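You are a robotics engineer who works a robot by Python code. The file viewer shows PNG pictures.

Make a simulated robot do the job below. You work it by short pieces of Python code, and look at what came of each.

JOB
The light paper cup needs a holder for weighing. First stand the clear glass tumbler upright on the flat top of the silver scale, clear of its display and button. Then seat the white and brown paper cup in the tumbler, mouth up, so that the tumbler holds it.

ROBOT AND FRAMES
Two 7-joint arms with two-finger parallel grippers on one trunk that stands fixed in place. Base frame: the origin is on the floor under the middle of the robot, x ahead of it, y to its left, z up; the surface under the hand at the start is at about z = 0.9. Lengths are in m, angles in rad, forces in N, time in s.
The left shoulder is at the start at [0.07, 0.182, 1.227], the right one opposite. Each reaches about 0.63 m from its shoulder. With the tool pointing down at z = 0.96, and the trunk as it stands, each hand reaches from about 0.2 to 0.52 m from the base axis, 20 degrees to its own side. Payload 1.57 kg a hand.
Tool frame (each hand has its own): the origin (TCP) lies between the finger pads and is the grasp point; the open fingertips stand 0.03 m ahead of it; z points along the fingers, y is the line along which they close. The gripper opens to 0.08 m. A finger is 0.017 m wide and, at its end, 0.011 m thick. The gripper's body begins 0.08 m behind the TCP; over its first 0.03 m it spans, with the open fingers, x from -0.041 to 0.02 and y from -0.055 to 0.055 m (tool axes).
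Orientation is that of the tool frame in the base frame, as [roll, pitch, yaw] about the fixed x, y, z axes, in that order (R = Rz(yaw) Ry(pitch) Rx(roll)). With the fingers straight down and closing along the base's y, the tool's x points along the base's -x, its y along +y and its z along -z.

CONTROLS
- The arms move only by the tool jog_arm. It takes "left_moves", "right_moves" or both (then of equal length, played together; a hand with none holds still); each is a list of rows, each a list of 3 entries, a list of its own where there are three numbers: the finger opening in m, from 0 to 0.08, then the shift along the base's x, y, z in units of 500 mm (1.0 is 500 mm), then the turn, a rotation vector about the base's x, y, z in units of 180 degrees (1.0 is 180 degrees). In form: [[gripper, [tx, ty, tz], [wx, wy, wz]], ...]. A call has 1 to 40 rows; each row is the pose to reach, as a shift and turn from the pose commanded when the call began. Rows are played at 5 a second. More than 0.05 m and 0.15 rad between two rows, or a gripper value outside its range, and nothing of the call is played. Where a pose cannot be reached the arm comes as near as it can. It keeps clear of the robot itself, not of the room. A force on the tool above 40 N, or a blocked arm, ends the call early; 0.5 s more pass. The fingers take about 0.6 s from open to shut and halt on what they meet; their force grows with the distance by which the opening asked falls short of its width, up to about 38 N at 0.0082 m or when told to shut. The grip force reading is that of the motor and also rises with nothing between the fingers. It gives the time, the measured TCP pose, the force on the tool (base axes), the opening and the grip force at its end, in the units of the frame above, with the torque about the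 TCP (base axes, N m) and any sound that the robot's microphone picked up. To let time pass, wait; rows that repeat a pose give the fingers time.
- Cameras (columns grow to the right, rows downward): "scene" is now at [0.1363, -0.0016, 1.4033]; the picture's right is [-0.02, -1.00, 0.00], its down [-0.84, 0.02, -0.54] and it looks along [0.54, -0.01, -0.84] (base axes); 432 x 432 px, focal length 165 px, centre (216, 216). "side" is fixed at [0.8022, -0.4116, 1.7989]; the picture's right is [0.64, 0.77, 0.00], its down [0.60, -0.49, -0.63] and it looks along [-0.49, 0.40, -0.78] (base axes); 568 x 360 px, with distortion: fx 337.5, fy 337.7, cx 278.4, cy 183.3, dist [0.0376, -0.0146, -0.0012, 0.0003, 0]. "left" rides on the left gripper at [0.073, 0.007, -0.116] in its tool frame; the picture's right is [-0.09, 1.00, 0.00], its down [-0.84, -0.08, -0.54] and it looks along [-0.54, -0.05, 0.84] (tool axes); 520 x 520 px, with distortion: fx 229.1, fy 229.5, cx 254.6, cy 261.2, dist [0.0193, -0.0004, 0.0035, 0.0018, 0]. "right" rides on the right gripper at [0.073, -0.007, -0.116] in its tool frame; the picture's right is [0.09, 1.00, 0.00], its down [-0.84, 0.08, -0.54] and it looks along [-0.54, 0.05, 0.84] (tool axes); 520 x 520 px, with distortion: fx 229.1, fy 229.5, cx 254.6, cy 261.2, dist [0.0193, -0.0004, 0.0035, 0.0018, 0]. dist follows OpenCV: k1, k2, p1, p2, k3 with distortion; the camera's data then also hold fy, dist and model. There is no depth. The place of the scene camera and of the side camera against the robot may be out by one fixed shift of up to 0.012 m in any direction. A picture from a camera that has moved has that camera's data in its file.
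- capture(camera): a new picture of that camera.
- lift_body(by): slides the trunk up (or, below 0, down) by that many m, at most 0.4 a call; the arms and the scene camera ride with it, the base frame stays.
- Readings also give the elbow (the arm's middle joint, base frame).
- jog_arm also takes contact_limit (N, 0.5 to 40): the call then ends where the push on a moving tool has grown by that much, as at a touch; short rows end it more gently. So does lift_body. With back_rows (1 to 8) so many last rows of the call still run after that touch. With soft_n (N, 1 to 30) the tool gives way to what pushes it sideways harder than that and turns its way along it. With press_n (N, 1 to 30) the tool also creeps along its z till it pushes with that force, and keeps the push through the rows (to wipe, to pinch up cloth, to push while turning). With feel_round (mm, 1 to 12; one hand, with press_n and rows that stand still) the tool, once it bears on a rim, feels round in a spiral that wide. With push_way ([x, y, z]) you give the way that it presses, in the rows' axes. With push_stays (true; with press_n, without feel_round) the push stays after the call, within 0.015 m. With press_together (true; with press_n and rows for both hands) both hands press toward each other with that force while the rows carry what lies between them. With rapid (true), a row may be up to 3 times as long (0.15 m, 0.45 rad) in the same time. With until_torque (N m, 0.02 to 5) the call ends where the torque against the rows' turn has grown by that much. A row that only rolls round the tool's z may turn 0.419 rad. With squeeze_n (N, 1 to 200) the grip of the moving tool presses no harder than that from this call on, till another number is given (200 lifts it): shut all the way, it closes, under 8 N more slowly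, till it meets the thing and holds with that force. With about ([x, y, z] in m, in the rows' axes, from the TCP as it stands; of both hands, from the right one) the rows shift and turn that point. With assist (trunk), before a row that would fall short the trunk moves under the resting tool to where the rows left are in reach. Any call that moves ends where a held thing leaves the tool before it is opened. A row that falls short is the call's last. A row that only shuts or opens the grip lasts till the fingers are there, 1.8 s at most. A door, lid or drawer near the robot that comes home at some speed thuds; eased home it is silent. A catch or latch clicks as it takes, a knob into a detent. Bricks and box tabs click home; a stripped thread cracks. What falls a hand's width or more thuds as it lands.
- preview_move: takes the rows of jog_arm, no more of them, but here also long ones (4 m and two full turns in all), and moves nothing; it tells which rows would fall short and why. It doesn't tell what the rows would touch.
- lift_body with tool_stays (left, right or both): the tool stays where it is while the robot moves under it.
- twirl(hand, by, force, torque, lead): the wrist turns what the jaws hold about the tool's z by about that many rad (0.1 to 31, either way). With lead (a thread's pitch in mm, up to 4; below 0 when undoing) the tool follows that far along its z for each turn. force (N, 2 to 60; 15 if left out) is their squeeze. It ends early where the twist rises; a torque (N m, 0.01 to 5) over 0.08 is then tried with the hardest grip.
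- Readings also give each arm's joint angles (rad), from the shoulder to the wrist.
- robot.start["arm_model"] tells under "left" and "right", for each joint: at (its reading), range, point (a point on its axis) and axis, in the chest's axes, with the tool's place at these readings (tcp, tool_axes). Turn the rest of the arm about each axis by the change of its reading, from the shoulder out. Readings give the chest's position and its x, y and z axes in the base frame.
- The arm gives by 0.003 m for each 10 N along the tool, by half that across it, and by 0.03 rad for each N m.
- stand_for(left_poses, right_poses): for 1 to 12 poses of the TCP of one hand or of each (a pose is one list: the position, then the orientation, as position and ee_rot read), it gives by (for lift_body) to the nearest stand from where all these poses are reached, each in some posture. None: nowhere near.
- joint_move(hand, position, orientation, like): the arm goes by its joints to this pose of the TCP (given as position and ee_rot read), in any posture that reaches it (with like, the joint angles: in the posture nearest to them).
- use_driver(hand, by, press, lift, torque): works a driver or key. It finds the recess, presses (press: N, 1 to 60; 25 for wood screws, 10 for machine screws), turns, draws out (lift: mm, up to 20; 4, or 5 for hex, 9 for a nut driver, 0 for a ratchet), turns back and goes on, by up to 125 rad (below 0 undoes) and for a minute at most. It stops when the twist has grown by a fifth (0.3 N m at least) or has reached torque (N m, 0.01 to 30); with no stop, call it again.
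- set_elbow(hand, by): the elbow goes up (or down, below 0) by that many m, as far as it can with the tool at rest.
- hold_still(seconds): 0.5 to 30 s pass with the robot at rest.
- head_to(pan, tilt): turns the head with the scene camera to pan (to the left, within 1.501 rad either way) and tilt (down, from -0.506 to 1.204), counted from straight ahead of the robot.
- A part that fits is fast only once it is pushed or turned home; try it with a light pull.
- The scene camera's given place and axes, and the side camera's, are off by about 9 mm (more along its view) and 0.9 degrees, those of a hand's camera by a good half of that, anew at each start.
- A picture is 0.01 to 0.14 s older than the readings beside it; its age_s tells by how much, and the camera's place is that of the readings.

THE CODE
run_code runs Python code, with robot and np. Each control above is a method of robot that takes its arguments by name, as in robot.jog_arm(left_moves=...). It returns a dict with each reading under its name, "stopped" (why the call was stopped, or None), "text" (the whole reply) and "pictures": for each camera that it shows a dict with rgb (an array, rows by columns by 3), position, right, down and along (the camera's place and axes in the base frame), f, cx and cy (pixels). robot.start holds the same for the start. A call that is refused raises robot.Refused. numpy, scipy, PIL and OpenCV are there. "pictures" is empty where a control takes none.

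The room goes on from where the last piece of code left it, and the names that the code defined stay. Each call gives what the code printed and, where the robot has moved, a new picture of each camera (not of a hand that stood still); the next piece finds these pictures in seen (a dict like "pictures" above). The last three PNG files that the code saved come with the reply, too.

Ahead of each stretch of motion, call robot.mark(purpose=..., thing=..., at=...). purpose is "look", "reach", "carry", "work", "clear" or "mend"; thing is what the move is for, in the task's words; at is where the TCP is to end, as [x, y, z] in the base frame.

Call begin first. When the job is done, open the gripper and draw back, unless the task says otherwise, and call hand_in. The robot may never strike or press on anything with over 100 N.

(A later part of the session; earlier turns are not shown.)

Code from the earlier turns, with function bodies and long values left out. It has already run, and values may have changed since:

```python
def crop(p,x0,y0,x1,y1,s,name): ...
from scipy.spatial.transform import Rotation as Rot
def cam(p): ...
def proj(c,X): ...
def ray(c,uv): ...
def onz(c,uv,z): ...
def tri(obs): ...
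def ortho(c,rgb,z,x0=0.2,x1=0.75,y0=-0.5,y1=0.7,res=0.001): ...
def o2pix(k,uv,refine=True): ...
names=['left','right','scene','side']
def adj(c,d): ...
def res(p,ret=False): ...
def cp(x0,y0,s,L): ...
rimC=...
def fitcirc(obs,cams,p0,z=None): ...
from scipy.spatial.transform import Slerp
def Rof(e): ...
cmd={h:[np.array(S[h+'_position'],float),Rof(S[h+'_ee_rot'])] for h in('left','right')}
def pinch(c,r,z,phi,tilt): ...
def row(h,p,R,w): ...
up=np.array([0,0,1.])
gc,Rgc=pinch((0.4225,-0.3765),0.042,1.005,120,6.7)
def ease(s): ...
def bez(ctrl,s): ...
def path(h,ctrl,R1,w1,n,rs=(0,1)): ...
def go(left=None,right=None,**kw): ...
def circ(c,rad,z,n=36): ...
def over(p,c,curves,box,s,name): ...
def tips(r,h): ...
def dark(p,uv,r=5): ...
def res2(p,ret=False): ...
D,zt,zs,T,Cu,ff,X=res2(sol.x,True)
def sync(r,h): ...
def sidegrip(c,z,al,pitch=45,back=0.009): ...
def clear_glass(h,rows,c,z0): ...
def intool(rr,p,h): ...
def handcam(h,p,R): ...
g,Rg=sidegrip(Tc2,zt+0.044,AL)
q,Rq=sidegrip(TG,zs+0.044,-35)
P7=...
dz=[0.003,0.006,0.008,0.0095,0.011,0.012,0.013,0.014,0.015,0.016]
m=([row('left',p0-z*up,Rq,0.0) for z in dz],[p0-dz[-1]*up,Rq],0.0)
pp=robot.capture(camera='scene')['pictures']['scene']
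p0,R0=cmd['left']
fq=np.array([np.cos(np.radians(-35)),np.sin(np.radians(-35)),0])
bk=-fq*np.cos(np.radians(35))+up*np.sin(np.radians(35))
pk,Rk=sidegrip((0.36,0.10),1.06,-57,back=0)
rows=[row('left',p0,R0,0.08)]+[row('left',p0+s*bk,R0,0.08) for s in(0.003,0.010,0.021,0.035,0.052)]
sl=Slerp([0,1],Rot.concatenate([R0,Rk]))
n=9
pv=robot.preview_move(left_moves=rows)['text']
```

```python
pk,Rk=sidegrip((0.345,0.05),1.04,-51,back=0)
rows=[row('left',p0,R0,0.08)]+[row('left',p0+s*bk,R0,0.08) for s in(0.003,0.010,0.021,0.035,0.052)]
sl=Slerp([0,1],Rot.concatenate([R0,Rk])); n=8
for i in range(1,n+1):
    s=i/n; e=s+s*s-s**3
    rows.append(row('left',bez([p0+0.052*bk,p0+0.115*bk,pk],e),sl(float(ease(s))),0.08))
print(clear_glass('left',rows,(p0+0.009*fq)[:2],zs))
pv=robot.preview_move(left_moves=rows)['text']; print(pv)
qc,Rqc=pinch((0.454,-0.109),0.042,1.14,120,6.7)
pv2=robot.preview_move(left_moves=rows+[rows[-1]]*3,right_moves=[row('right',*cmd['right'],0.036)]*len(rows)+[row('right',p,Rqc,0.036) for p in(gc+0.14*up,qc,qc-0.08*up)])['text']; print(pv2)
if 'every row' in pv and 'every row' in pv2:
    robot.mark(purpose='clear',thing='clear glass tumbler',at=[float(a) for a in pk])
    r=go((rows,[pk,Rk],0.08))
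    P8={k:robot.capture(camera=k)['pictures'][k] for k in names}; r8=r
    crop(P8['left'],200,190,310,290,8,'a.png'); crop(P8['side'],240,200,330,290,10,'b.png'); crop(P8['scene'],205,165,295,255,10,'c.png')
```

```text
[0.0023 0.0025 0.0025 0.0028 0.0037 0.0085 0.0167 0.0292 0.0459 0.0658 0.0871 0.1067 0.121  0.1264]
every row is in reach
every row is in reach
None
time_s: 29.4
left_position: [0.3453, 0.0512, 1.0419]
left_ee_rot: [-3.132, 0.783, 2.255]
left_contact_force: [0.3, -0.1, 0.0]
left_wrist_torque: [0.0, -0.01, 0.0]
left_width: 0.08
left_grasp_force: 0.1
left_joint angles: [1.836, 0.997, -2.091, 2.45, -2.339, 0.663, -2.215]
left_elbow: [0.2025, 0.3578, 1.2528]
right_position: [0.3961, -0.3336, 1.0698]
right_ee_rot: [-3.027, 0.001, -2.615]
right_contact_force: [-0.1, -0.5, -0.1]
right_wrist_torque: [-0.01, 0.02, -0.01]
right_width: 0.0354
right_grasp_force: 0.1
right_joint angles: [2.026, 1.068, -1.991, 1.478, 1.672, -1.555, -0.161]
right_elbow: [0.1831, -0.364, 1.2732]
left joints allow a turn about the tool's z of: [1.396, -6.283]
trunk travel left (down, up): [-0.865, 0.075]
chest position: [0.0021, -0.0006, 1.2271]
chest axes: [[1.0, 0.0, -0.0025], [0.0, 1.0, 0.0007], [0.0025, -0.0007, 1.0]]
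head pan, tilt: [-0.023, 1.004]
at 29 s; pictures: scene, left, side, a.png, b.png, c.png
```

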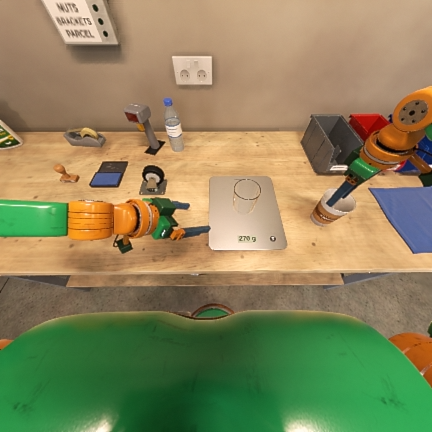

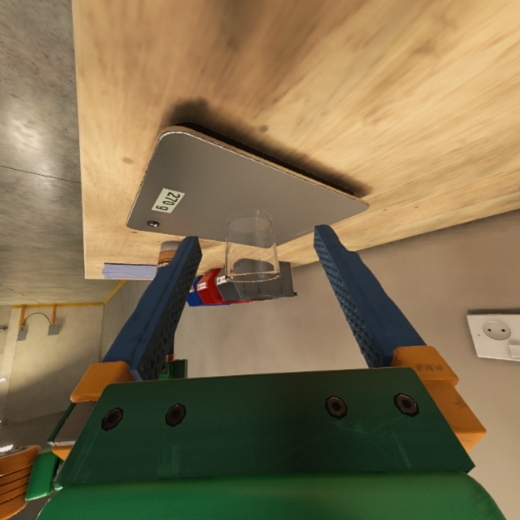

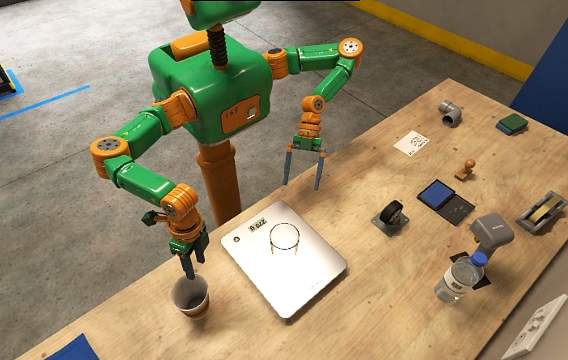

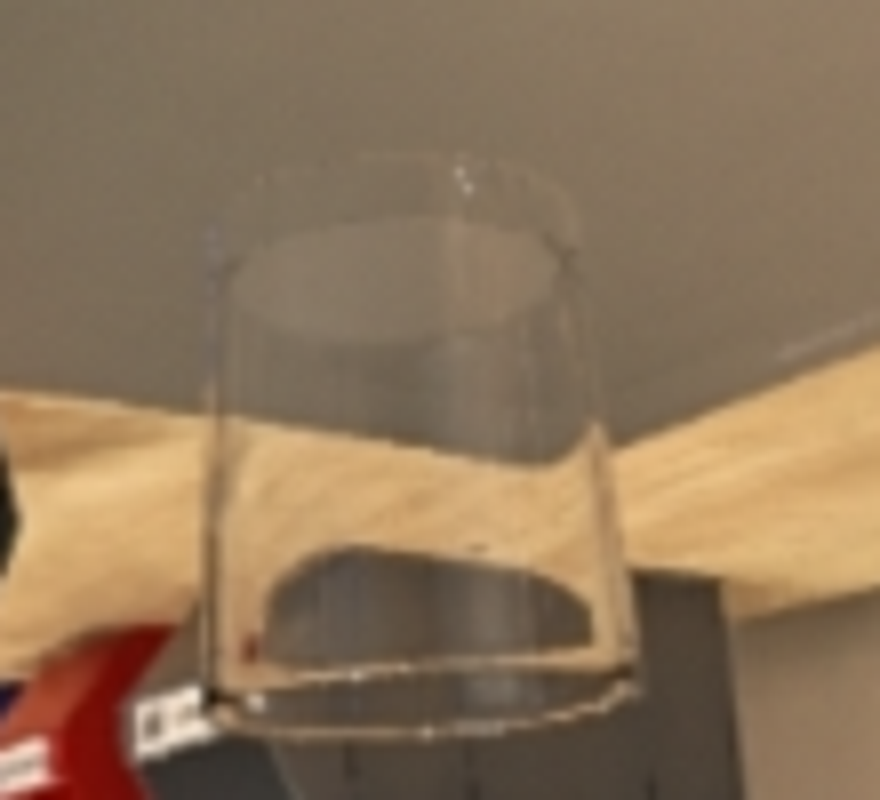

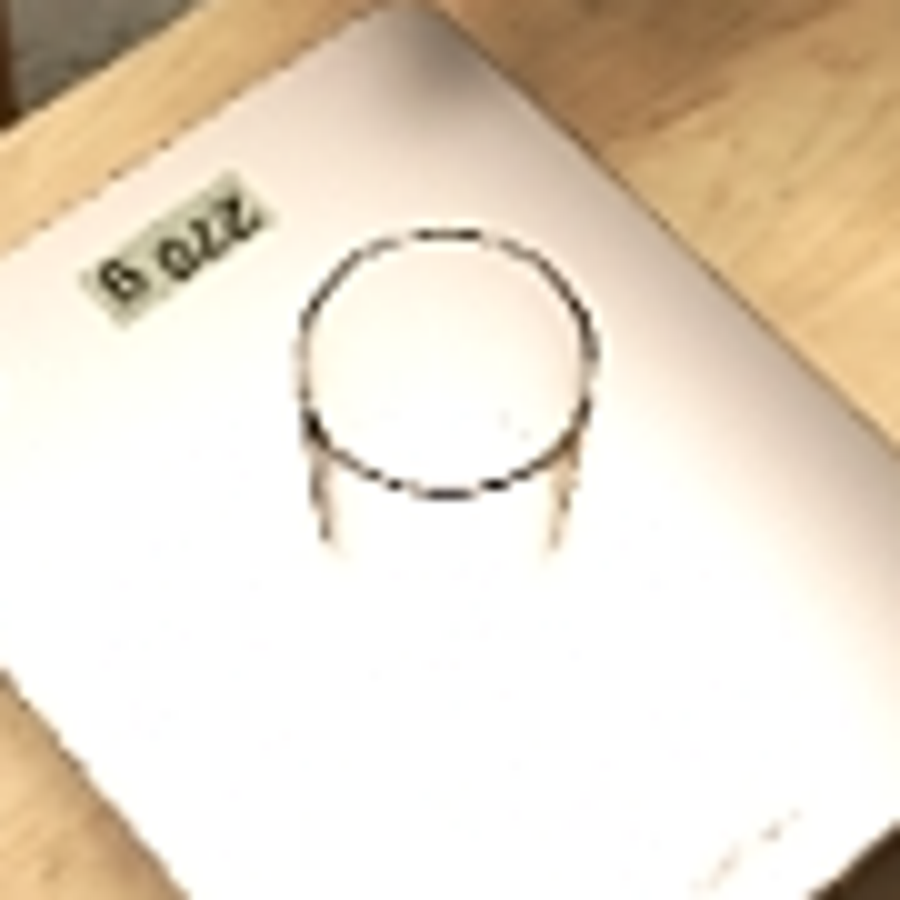

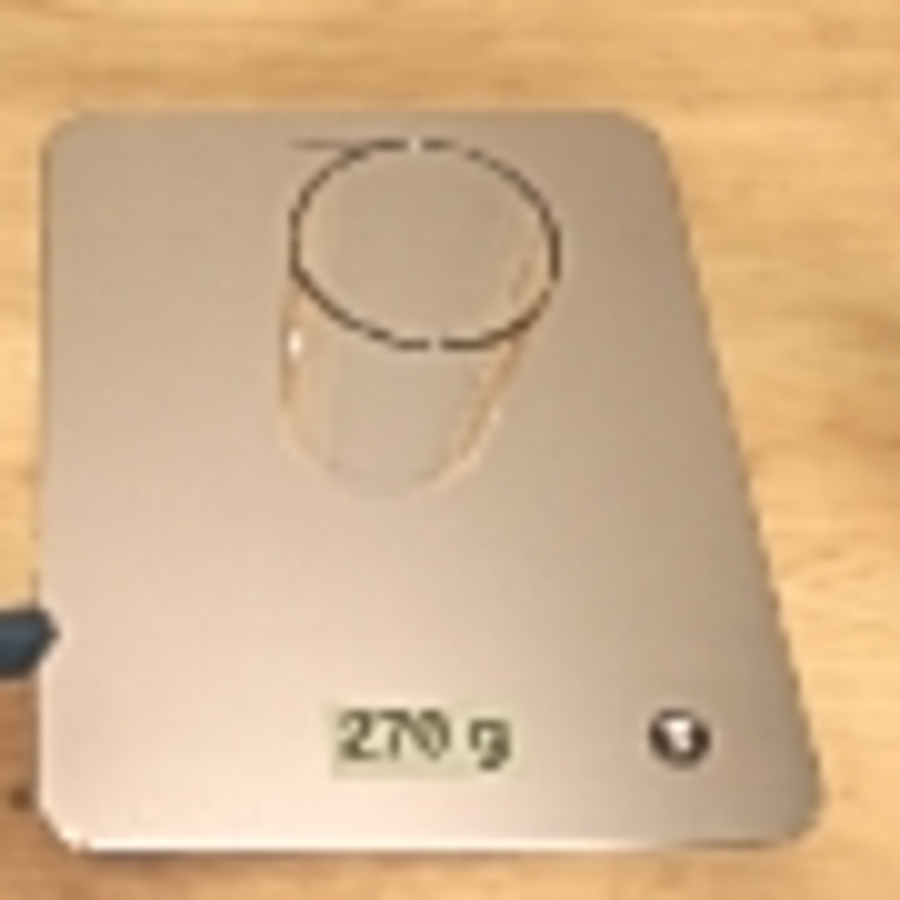

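```python
C8={k:adj(cam(P8[k]),D[k]) for k in P8}
rim8={'side':cp(240,200,10,[(445,233),(520,250),(580,310),(594,355),(580,420),(520,477),(450,495),(375,478),(313,425),(300,350),(320,290),(370,248)]),
'scene':cp(205,165,10,[(415,145),(480,158),(540,210),(557,260),(535,315),(490,342),(430,346),(360,325),(305,280),(293,235),(315,185),(360,155)])}
T8,sd=fitcirc(rim8,C8,[0.45,-0.11,1.02,0.039]); print(T8,sd)
c=adj(cam(P7['left']),D['left'])
Lp=cp(0,210,5,[(219,108),(197,182),(162,275),(128,385),(97,485),(68,575)]); Rp=cp(0,210,5,[(518,145),(522,205),(529,285),(533,385),(540,465),(542,540)])
dist=np.linalg.norm(Cu[:2]-c['t'][:2])
for a,b in zip(ray(c,Lp),ray(c,Rp)):
    aa=np.arctan2(a[1],a[0]); ab=np.arctan2(b[1],b[0]); mid=(aa+ab)/2
    print('h',[round(c['t'][2]+dist*np.cos((ab-aa)/2)*x[2]/np.hypot(*x[:2])-zt,4) for x in(a,b)],'dia',2*dist*np.sin((ab-aa)/2),c['t'][:2]+dist*np.array([np.cos(mid),np.sin(mid)]))
over(P8['right'],C8['right'],[circ(Cu,0.044,Cu[2]),circ(Cu,0.0295,zt)],(140,135,320,275),6,'a.png')
over(P8['left'],C8['left'],[circ(T8,0.040,T8[2]),circ(T8,0.035,zs)],(200,190,310,290),8,'b.png')
ch=handcam('right',*cmd['right']); print(fitcirc({'right':rimC['right1']},{'right':ch},Cu,z=Cu[2]),cmd['right'][0])
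over(P8['right'],ch,[circ(Cu,0.044,Cu[2]),circ(Cu,0.0295,zt)],(140,135,320,275),6,'c.png')
```

```text
[ 0.4538 -0.1085  1.0213  0.0392] 0.0007690560795598671
h [np.float64(-0.0031), np.float64(-0.0025)] dia 0.06080288403307676 [ 0.4211 -0.3763]
h [np.float64(0.016), np.float64(0.0146)] dia 0.06475031792050769 [ 0.4212 -0.3763]
h [np.float64(0.0391), np.float64(0.037)] dia 0.0712660806657393 [ 0.4209 -0.3764]
h [np.float64(0.0646), np.float64(0.0643)] dia 0.0766046383170342 [ 0.421  -0.3764]
h [np.float64(0.0866), np.float64(0.0855)] dia 0.08181331086424147 [ 0.4213 -0.3763]
h [np.float64(0.1053), np.float64(0.1048)] dia 0.08559587618441424 [ 0.4211 -0.3763]
(array([ 0.424 , -0.3773,  1.0127,  0.0443]), np.float64(0.00020005170052032418)) [ 0.3977 -0.3336  1.0696]
at 29 s; pictures: a.png, b.png, c.png
```

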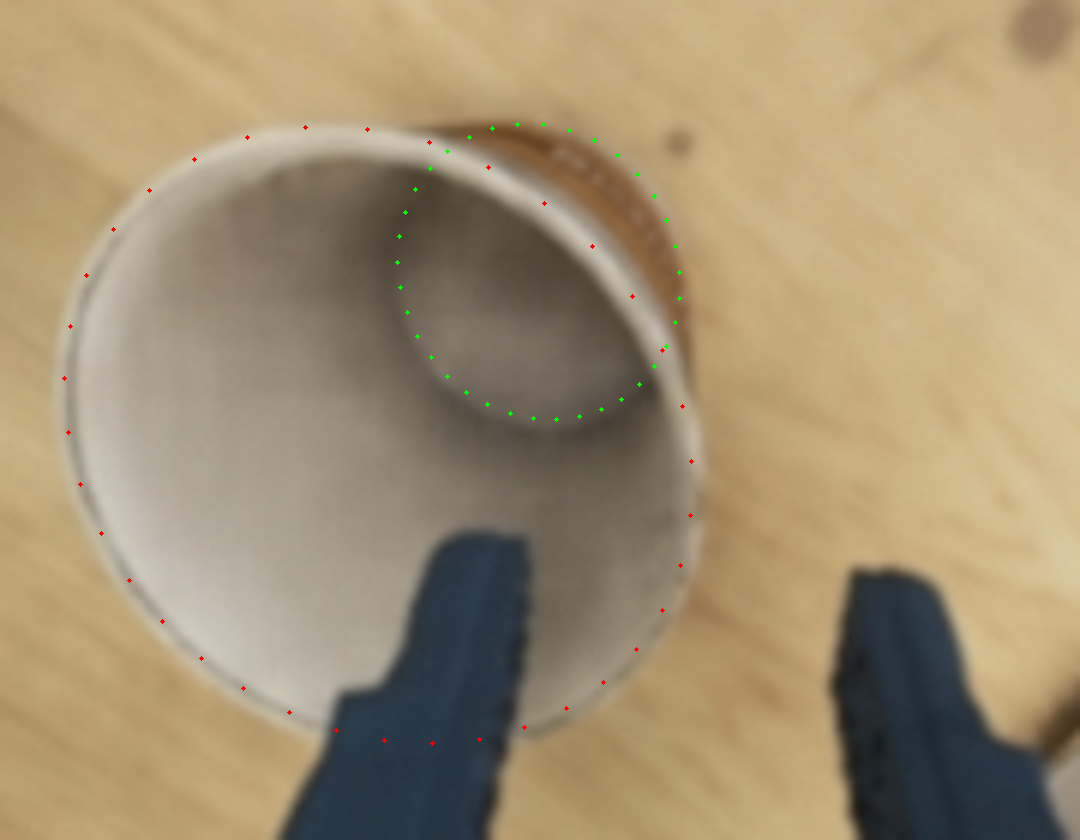

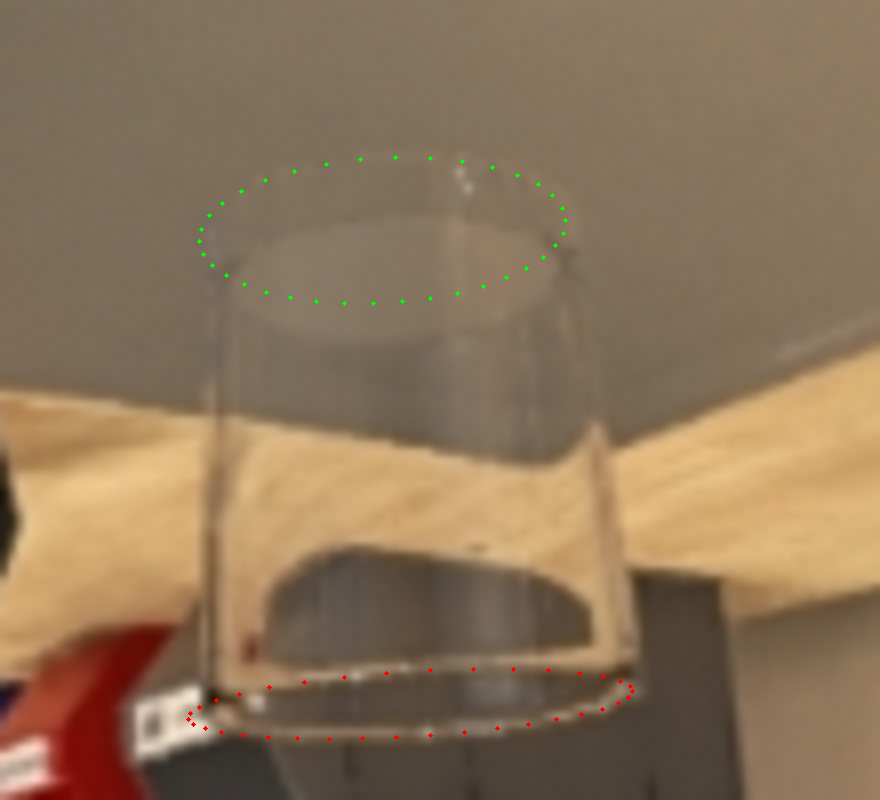

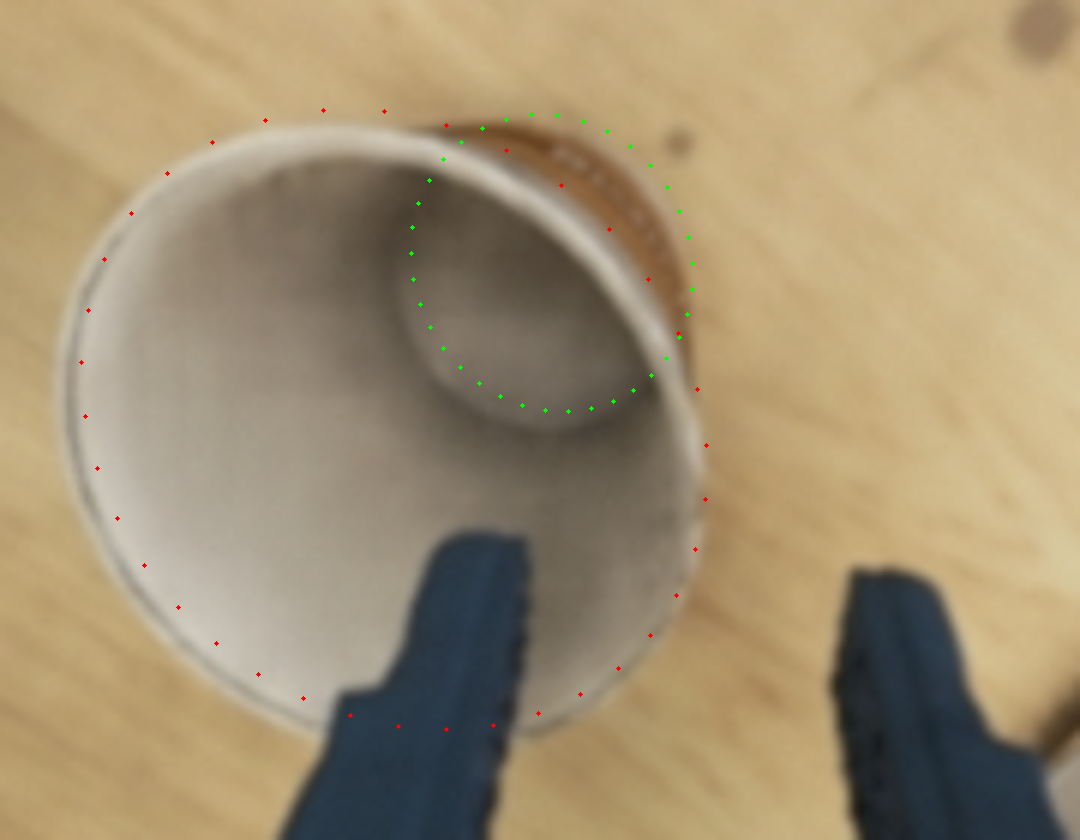

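```python
Cc=(0.4228,-0.3768)
gc,Rgc=pinch(Cc,0.0428,1.0105,120,6.5)
m=path('right',[gc],Rgc,0.026,7)
m=(m[0]+[row('right',gc,Rgc,0.0)],m[1],0.0)
robot.mark(purpose='reach',thing='white and brown paper cup',at=[float(a) for a in gc])
r=go(right=m)
P9={k:robot.capture(camera=k)['pictures'][k] for k in names}; r9=r
C9={k:adj(cam(P9[k]),D[k]) for k in P9}
cv=[circ(Cu,0.044,Cu[2]),circ(Cu,0.030,zt)]
over(P9['right'],C9['right'],cv,(100,155,310,335),5,'a.png'); over(P9['side'],C9['side'],cv,(155,260,225,330),12,'b.png'); over(P9['scene'],C9['scene'],cv,(300,175,370,235),12,'c.png')
```

```text
None
time_s: 31.6
left_position: [0.3465, 0.0511, 1.0418]
left_ee_rot: [-3.134, 0.783, 2.255]
left_contact_force: [0.0, -1.0, 0.4]
left_wrist_torque: [-0.01, 0.02, -0.01]
left_width: 0.08
left_grasp_force: 0.0
left_joint angles: [1.838, 0.998, -2.091, 2.45, -2.337, 0.663, -2.217]
left_elbow: [0.2025, 0.3578, 1.2528]
right_position: [0.4004, -0.3404, 1.0118]
right_ee_rot: [-3.025, -0.001, -2.614]
right_contact_force: [0.4, -0.3, 1.7]
right_wrist_torque: [-0.17, -0.09, 0.03]
right_width: 0.0038
right_grasp_force: 38.5
right_joint angles: [1.854, 1.07, -2.016, 1.454, 1.613, -1.375, -0.164]
right_elbow: [0.1916, -0.3657, 1.252]
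right joints allow a turn about the tool's z of: [3.142, -2.793]
trunk travel left (down, up): [-0.865, 0.075]
chest position: [0.0017, -0.0002, 1.2271]
chest axes: [[1.0, 0.0, -0.0022], [0.0, 1.0, 0.0004], [0.0022, -0.0004, 1.0]]
head pan, tilt: [-0.023, 1.004]
at 32 s; pictures: scene, right, side, a.png, b.png, c.png
```

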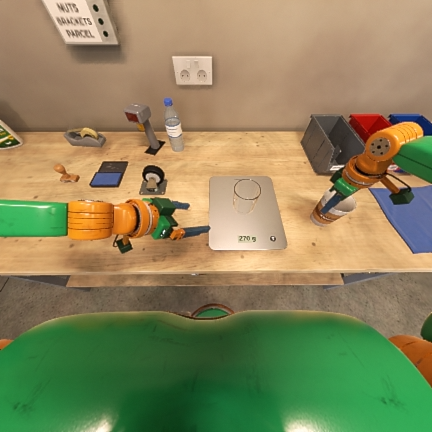

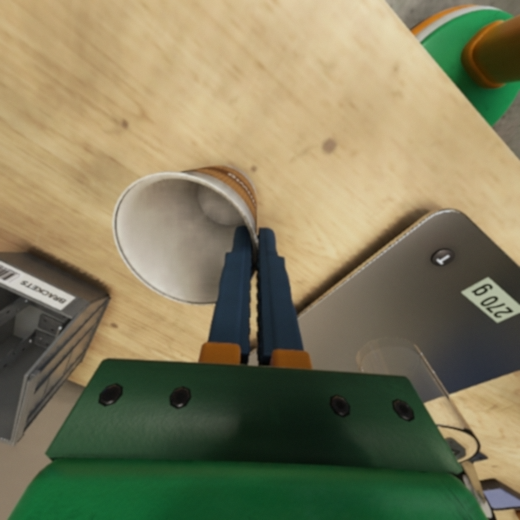

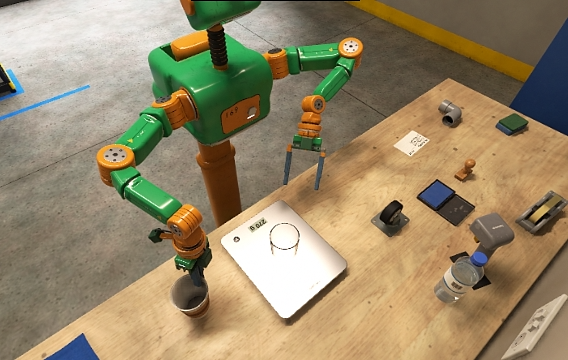

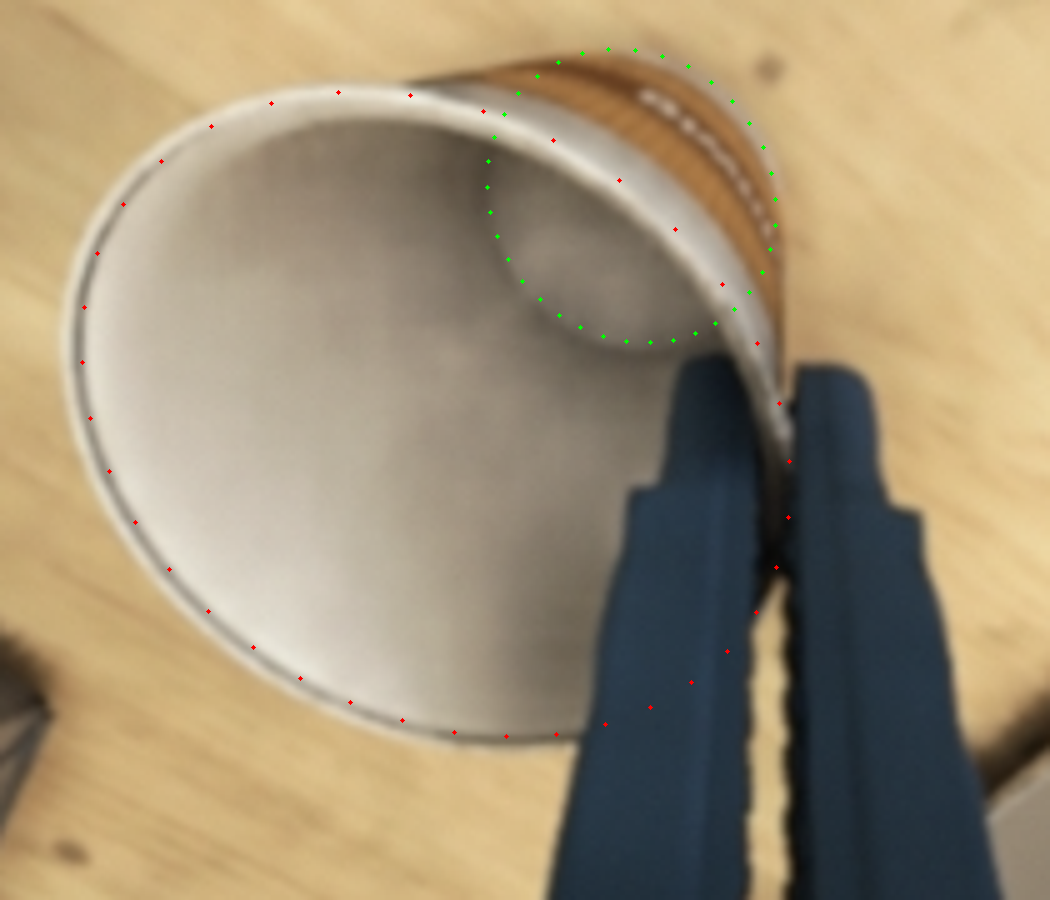

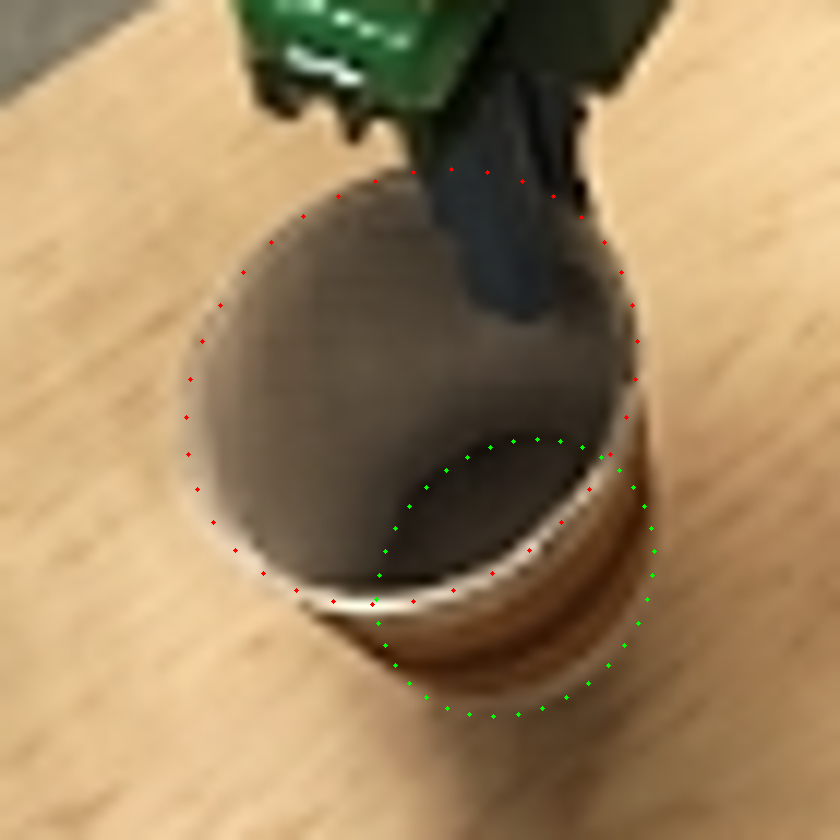

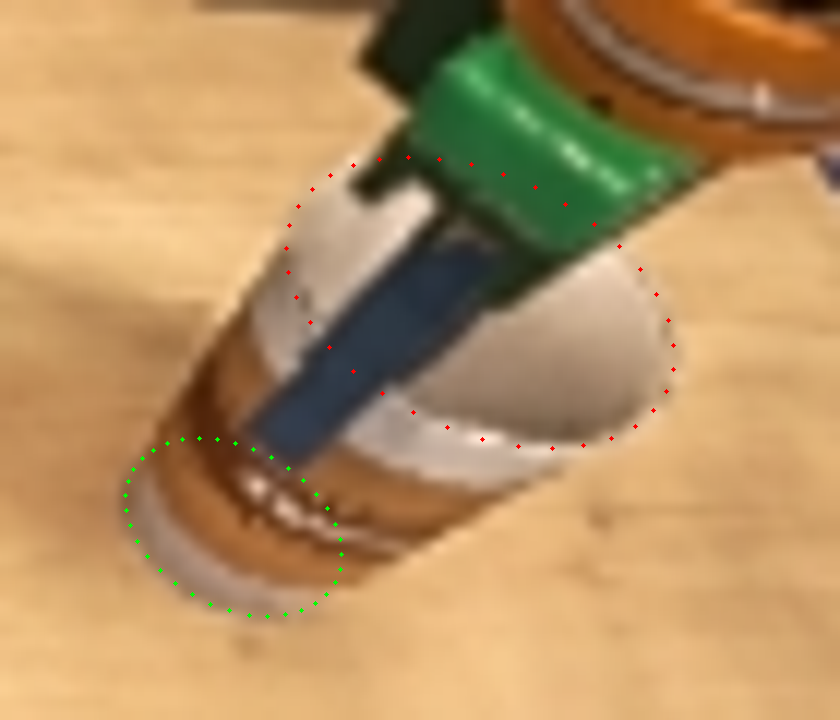

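```python
Tt=np.array([0.4545,-0.108])
qs,Rqs=pinch(Tt,0.0428,1.0213-0.058+0.11,120,6.5)
robot.mark(purpose='carry',thing='white and brown paper cup',at=[float(a) for a in qs])
r=go(right=path('right',[gc+0.02*up],Rgc,0.0,4))
P10={k:robot.capture(camera=k)['pictures'][k] for k in names}; r10=r
C10={k:adj(cam(P10[k]),D[k]) for k in P10}
cv=[circ(Cu,0.044,Cu[2]+0.02),circ(Cu,0.030,zt+0.02)]
over(P10['right'],C10['right'],cv,(100,155,310,335),5,'a.png'); over(P10['side'],C10['side'],cv,(155,260,225,330),12,'b.png'); over(P10['scene'],C10['scene'],cv,(300,175,370,235),12,'c.png')
```

```text
None
time_s: 33.6
left_position: [0.3465, 0.0508, 1.0418]
left_ee_rot: [-3.134, 0.783, 2.255]
left_contact_force: [0.2, 0.0, -0.6]
left_wrist_torque: [0.0, 0.0, 0.02]
left_width: 0.08
left_grasp_force: 0.2
left_joint angles: [1.838, 0.998, -2.091, 2.452, -2.337, 0.665, -2.215]
left_elbow: [0.2025, 0.3578, 1.2528]
right_position: [0.3993, -0.3395, 1.0312]
right_ee_rot: [-3.034, -0.003, -2.615]
right_contact_force: [0.4, 0.4, 0.3]
right_wrist_torque: [0.02, 0.03, -0.01]
right_width: 0.0038
right_grasp_force: 38.6
right_joint angles: [1.901, 1.075, -1.99, 1.454, 1.63, -1.445, -0.176]
right_elbow: [0.1893, -0.3684, 1.2609]
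right joints allow a turn about the tool's z of: [3.142, -2.793]
trunk travel left (down, up): [-0.865, 0.075]
chest position: [0.002, -0.0006, 1.2271]
chest axes: [[1.0, 0.0, -0.0024], [0.0, 1.0, 0.0007], [0.0024, -0.0007, 1.0]]
head pan, tilt: [-0.023, 1.004]
at 34 s; pictures: scene, right, side, a.png, b.png, c.png
```

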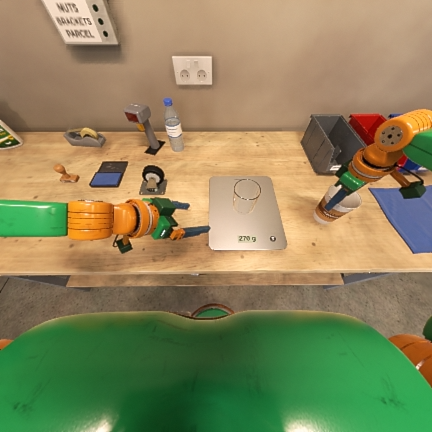

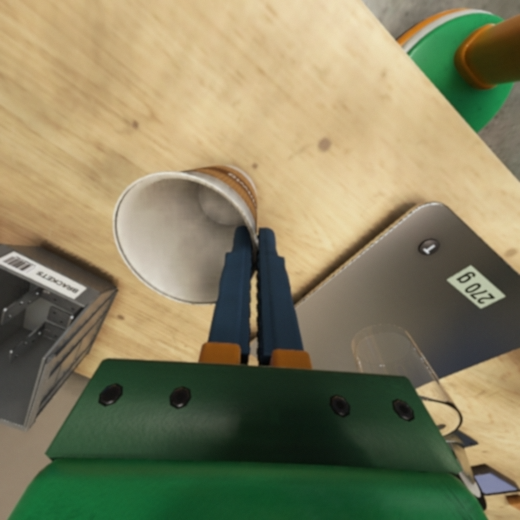

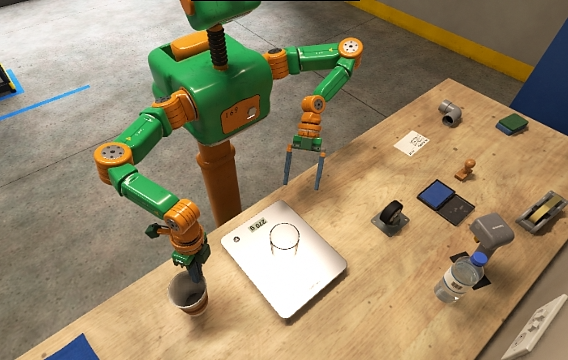

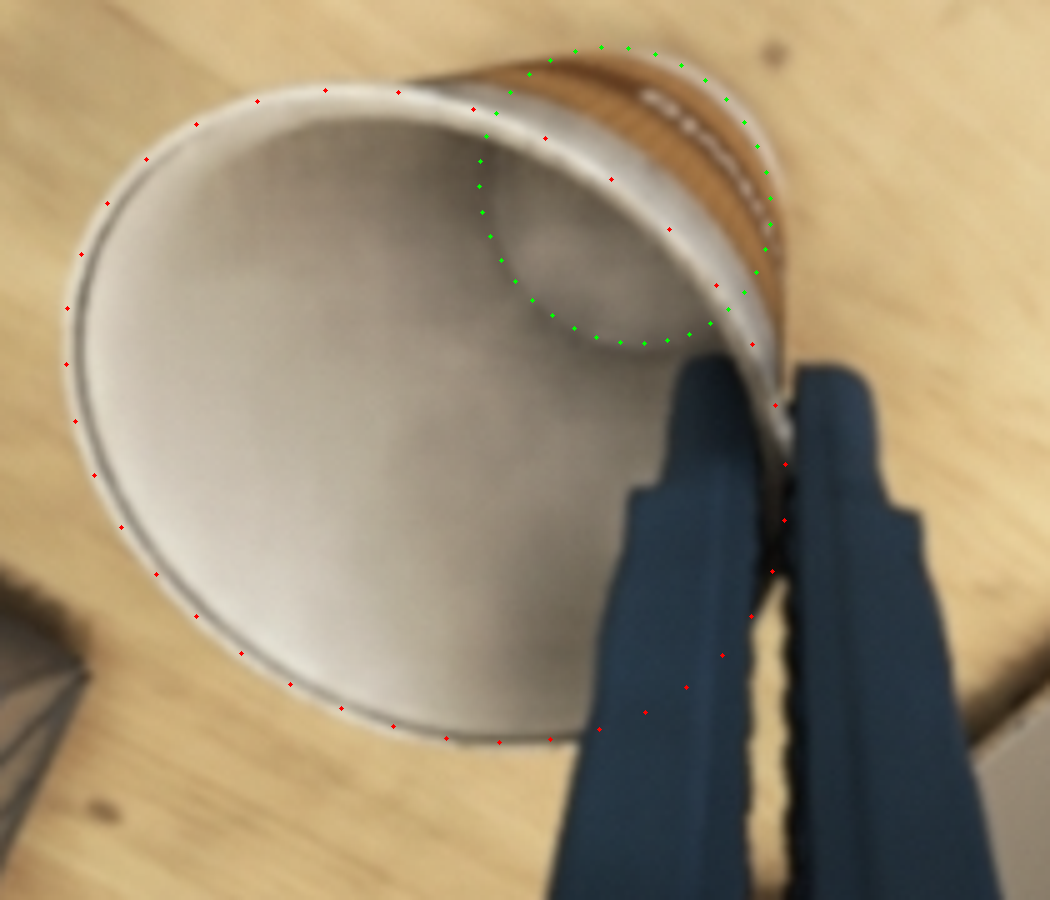

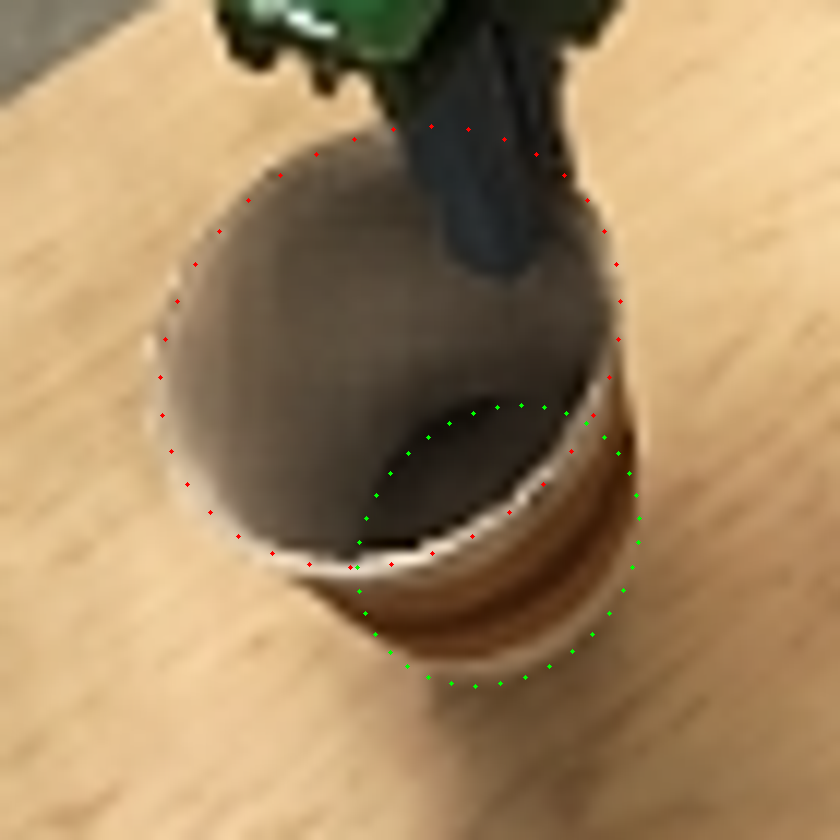

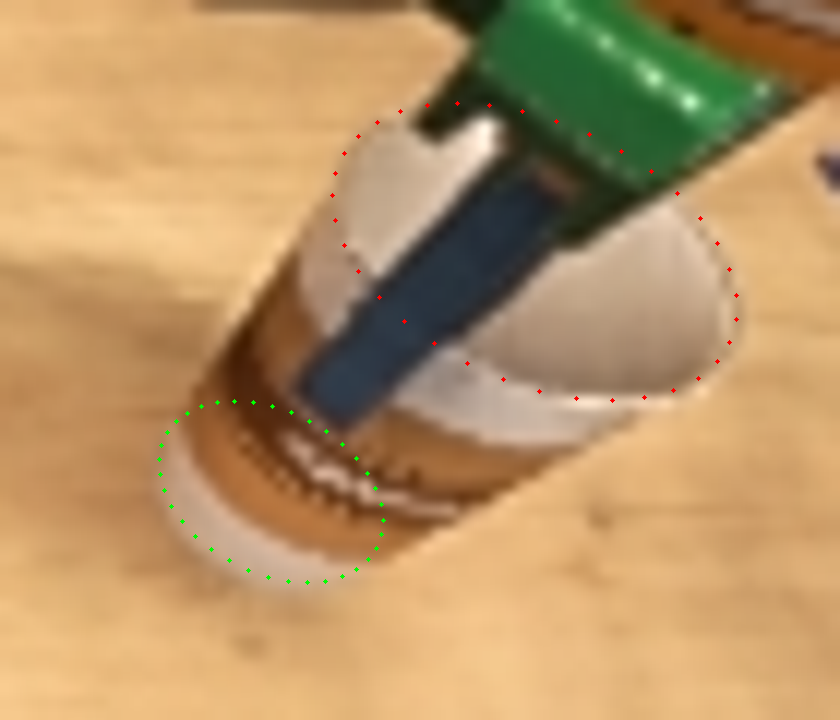

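```python
qh,Rqh=pinch(Tt+[0.001,0],0.0428,1.145,120,7.2)
m=path('right',[gc+np.array([0,0.01,0.15]),qh+np.array([0,-0.03,0.045]),qh],Rqh,0.0,16)
for x in m[0]:
    p=cmd['right'][0]+0.5*np.array(x[1]); print(round(np.linalg.norm(p[:2]-qh[:2]),3),round(p[2]-0.11-1.0213,3),end=' | ')
pv=robot.preview_move(right_moves=m[0])['text']; print(pv)
if 'every row' in pv:
    r=go(right=m)
    P11={k:robot.capture(camera=k)['pictures'][k] for k in names}; r11=r
    C11={k:adj(cam(P11[k]),D[k]) for k in P11}
    cv=[circ(Tt,0.044,1.146),circ(Tt,0.0303,1.0353),circ(Tt,0.039,1.0213)]
    over(P11['right'],C11['right'],cv,(170,140,290,250),8,'a.png'); over(P11['side'],C11['side'],cv,(245,165,325,270),9,'b.png'); over(P11['left'],C11['left'],cv,(200,200,320,385),6,'c.png')
```

```text
0.27 -0.098 | 0.269 -0.088 | 0.265 -0.073 | 0.256 -0.054 | 0.241 -0.034 | 0.219 -0.014 | 0.192 0.003 | 0.162 0.016 | 0.13 0.025 | 0.099 0.031 | 0.07 0.033 | 0.044 0.032 | 0.024 0.028 | 0.009 0.022 | 0.002 0.016 | 0.0 0.014 | every row is in reach
None
time_s: 37.9
left_position: [0.3453, 0.052, 1.0416]
left_ee_rot: [-3.132, 0.783, 2.255]
left_contact_force: [0.0, -0.2, 0.4]
left_wrist_torque: [0.02, -0.01, -0.01]
left_width: 0.08
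left_grasp_force: 0.1
left_joint angles: [1.838, 1.0, -2.091, 2.454, -2.339, 0.665, -2.215]
left_elbow: [0.2025, 0.3578, 1.2528]
right_position: [0.4321, -0.0696, 1.1455]
right_ee_rot: [-3.021, -0.001, -2.617]
right_contact_force: [-0.6, 0.6, 0.2]
right_wrist_torque: [0.0, 0.0, 0.01]
right_width: 0.0038
right_grasp_force: 37.8
right_joint angles: [2.023, 0.113, -1.777, 0.981, 1.908, -1.737, 0.307]
right_elbow: [0.2701, -0.184, 1.3174]
right joints allow a turn about the tool's z of: [2.793, -3.316]
trunk travel left (down, up): [-0.865, 0.075]
chest position: [0.0033, 0.0004, 1.2277]
chest axes: [[1.0, 0.0, -0.0029], [0.0, 1.0, -0.0006], [0.0029, 0.0006, 1.0]]
head pan, tilt: [-0.023, 1.004]
at 38 s; pictures: scene, right, side, a.png, b.png, c.png
```

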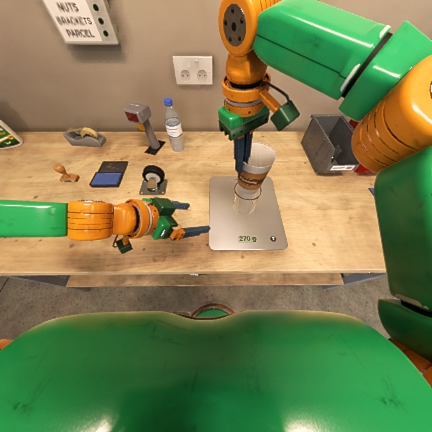

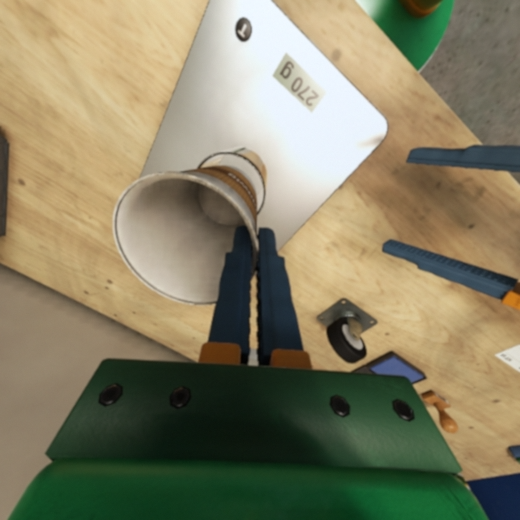

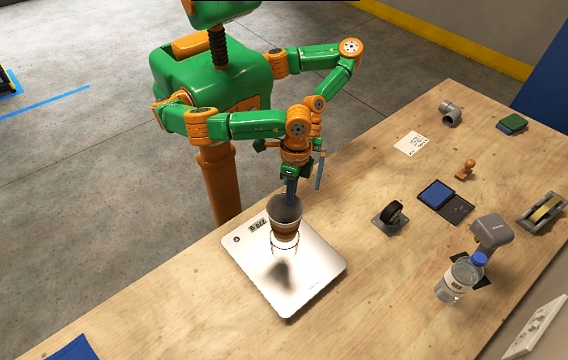

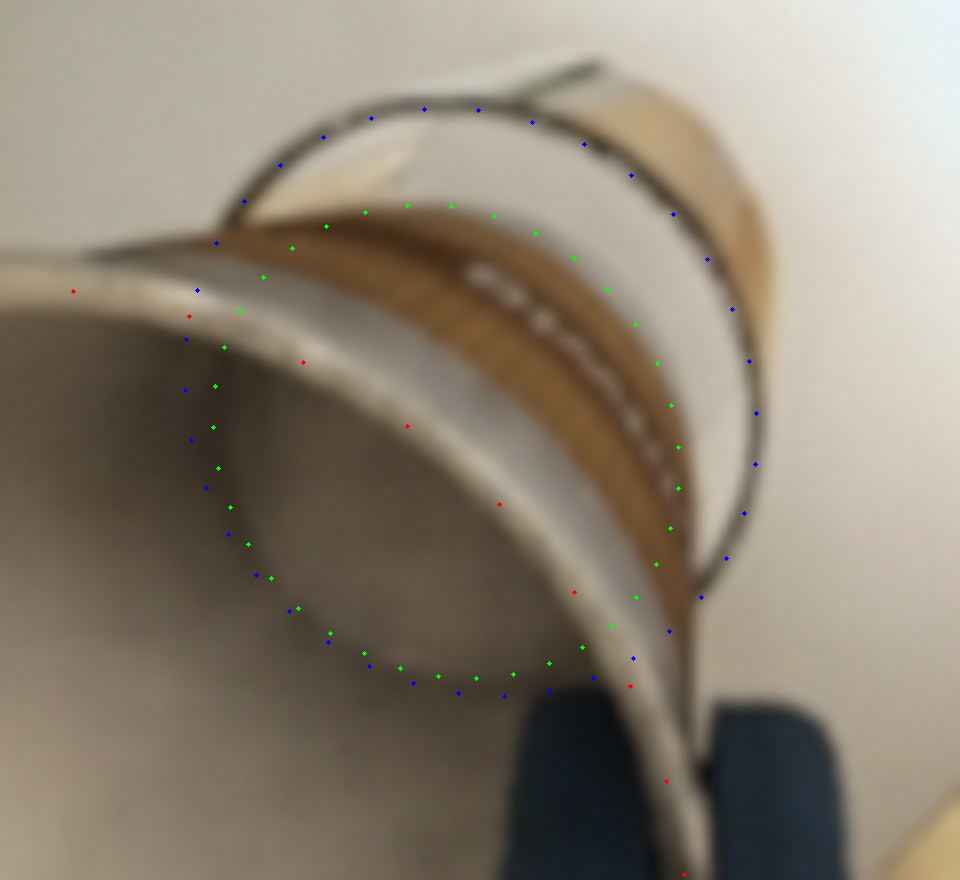

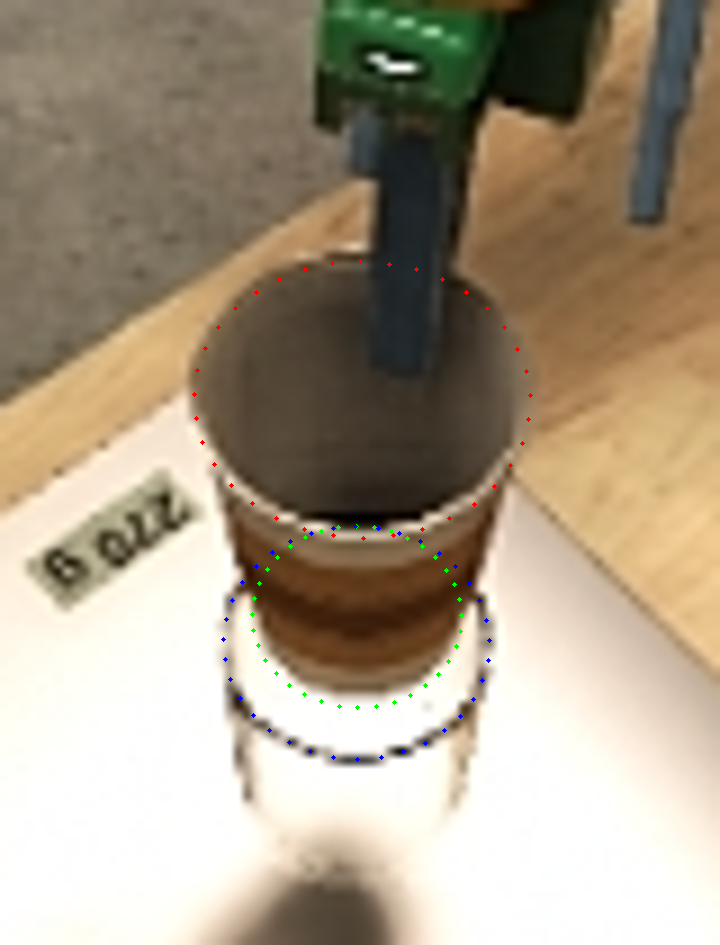

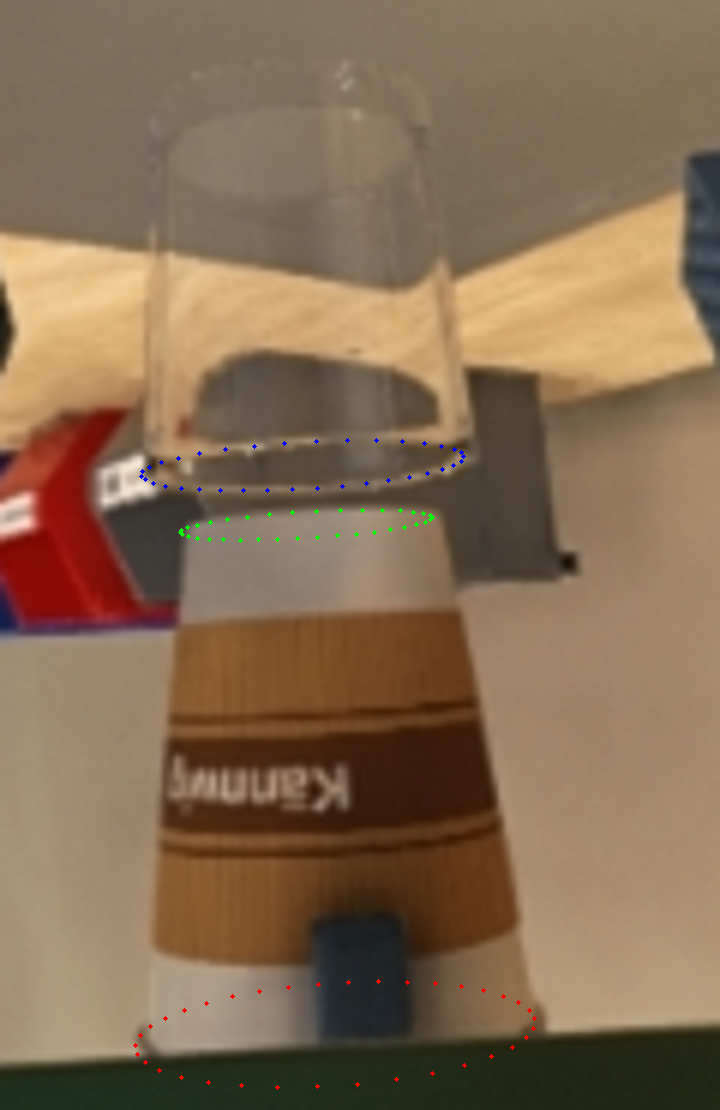

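```python
p0=cmd['right'][0].copy(); sh=np.array([0.0002,-0.0009,0])
dz=[0.002]+list(np.arange(0.006,0.0611,0.005))+list(np.arange(0.064,0.0821,0.002))
m=([row('right',p0-z*up+sh*min(1,z/0.02),Rqh,0.0) for z in dz],[p0-dz[-1]*up+sh,Rqh],0.0)
r=go(right=m,contact_limit=2.0)
P12={k:robot.capture(camera=k)['pictures'][k] for k in names}; r12=r
crop(P12['right'],150,90,330,260,5,'a.png'); crop(P12['side'],245,175,325,280,9,'b.png'); crop(P12['left'],200,200,320,350,7,'c.png')
```

```text
stopped in row 15 (right hand): the force on the tool changed by as much as was asked; the commanded pose now lies on the row's line, as far along as the tool got
time_s: 41.3
left_position: [0.3453, 0.0521, 1.0415]
left_ee_rot: [-3.132, 0.783, 2.255]
left_contact_force: [0.2, 0.0, -0.2]
left_wrist_torque: [0.0, -0.02, -0.01]
left_width: 0.08
left_grasp_force: 0.0
left_joint angles: [1.838, 1.0, -2.091, 2.452, -2.337, 0.665, -2.215]
left_elbow: [0.2025, 0.3578, 1.2528]
right_position: [0.4323, -0.0712, 1.0855]
right_ee_rot: [-3.018, 0.002, -2.615]
right_contact_force: [0.1, 0.2, 0.1]
right_wrist_torque: [-0.03, -0.06, 0.02]
right_width: 0.0038
right_grasp_force: 38.4
right_joint angles: [1.922, 0.173, -1.859, 1.159, 1.861, -1.559, 0.403]
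right_elbow: [0.2779, -0.1984, 1.3008]
right joints allow a turn about the tool's z of: [2.793, -3.316]
trunk travel left (down, up): [-0.865, 0.075]
chest position: [0.0031, 0.0006, 1.2276]
chest axes: [[1.0, 0.0, -0.0027], [0.0, 1.0, -0.0008], [0.0027, 0.0008, 1.0]]
head pan, tilt: [-0.023, 1.004]
stopped in row 15 (right hand): the force on the tool changed by as much as was asked; the commanded pose now lies on the row's line, as far along as the tool got
at 41 s; pictures: scene, right, side, a.png, b.png, c.png
```

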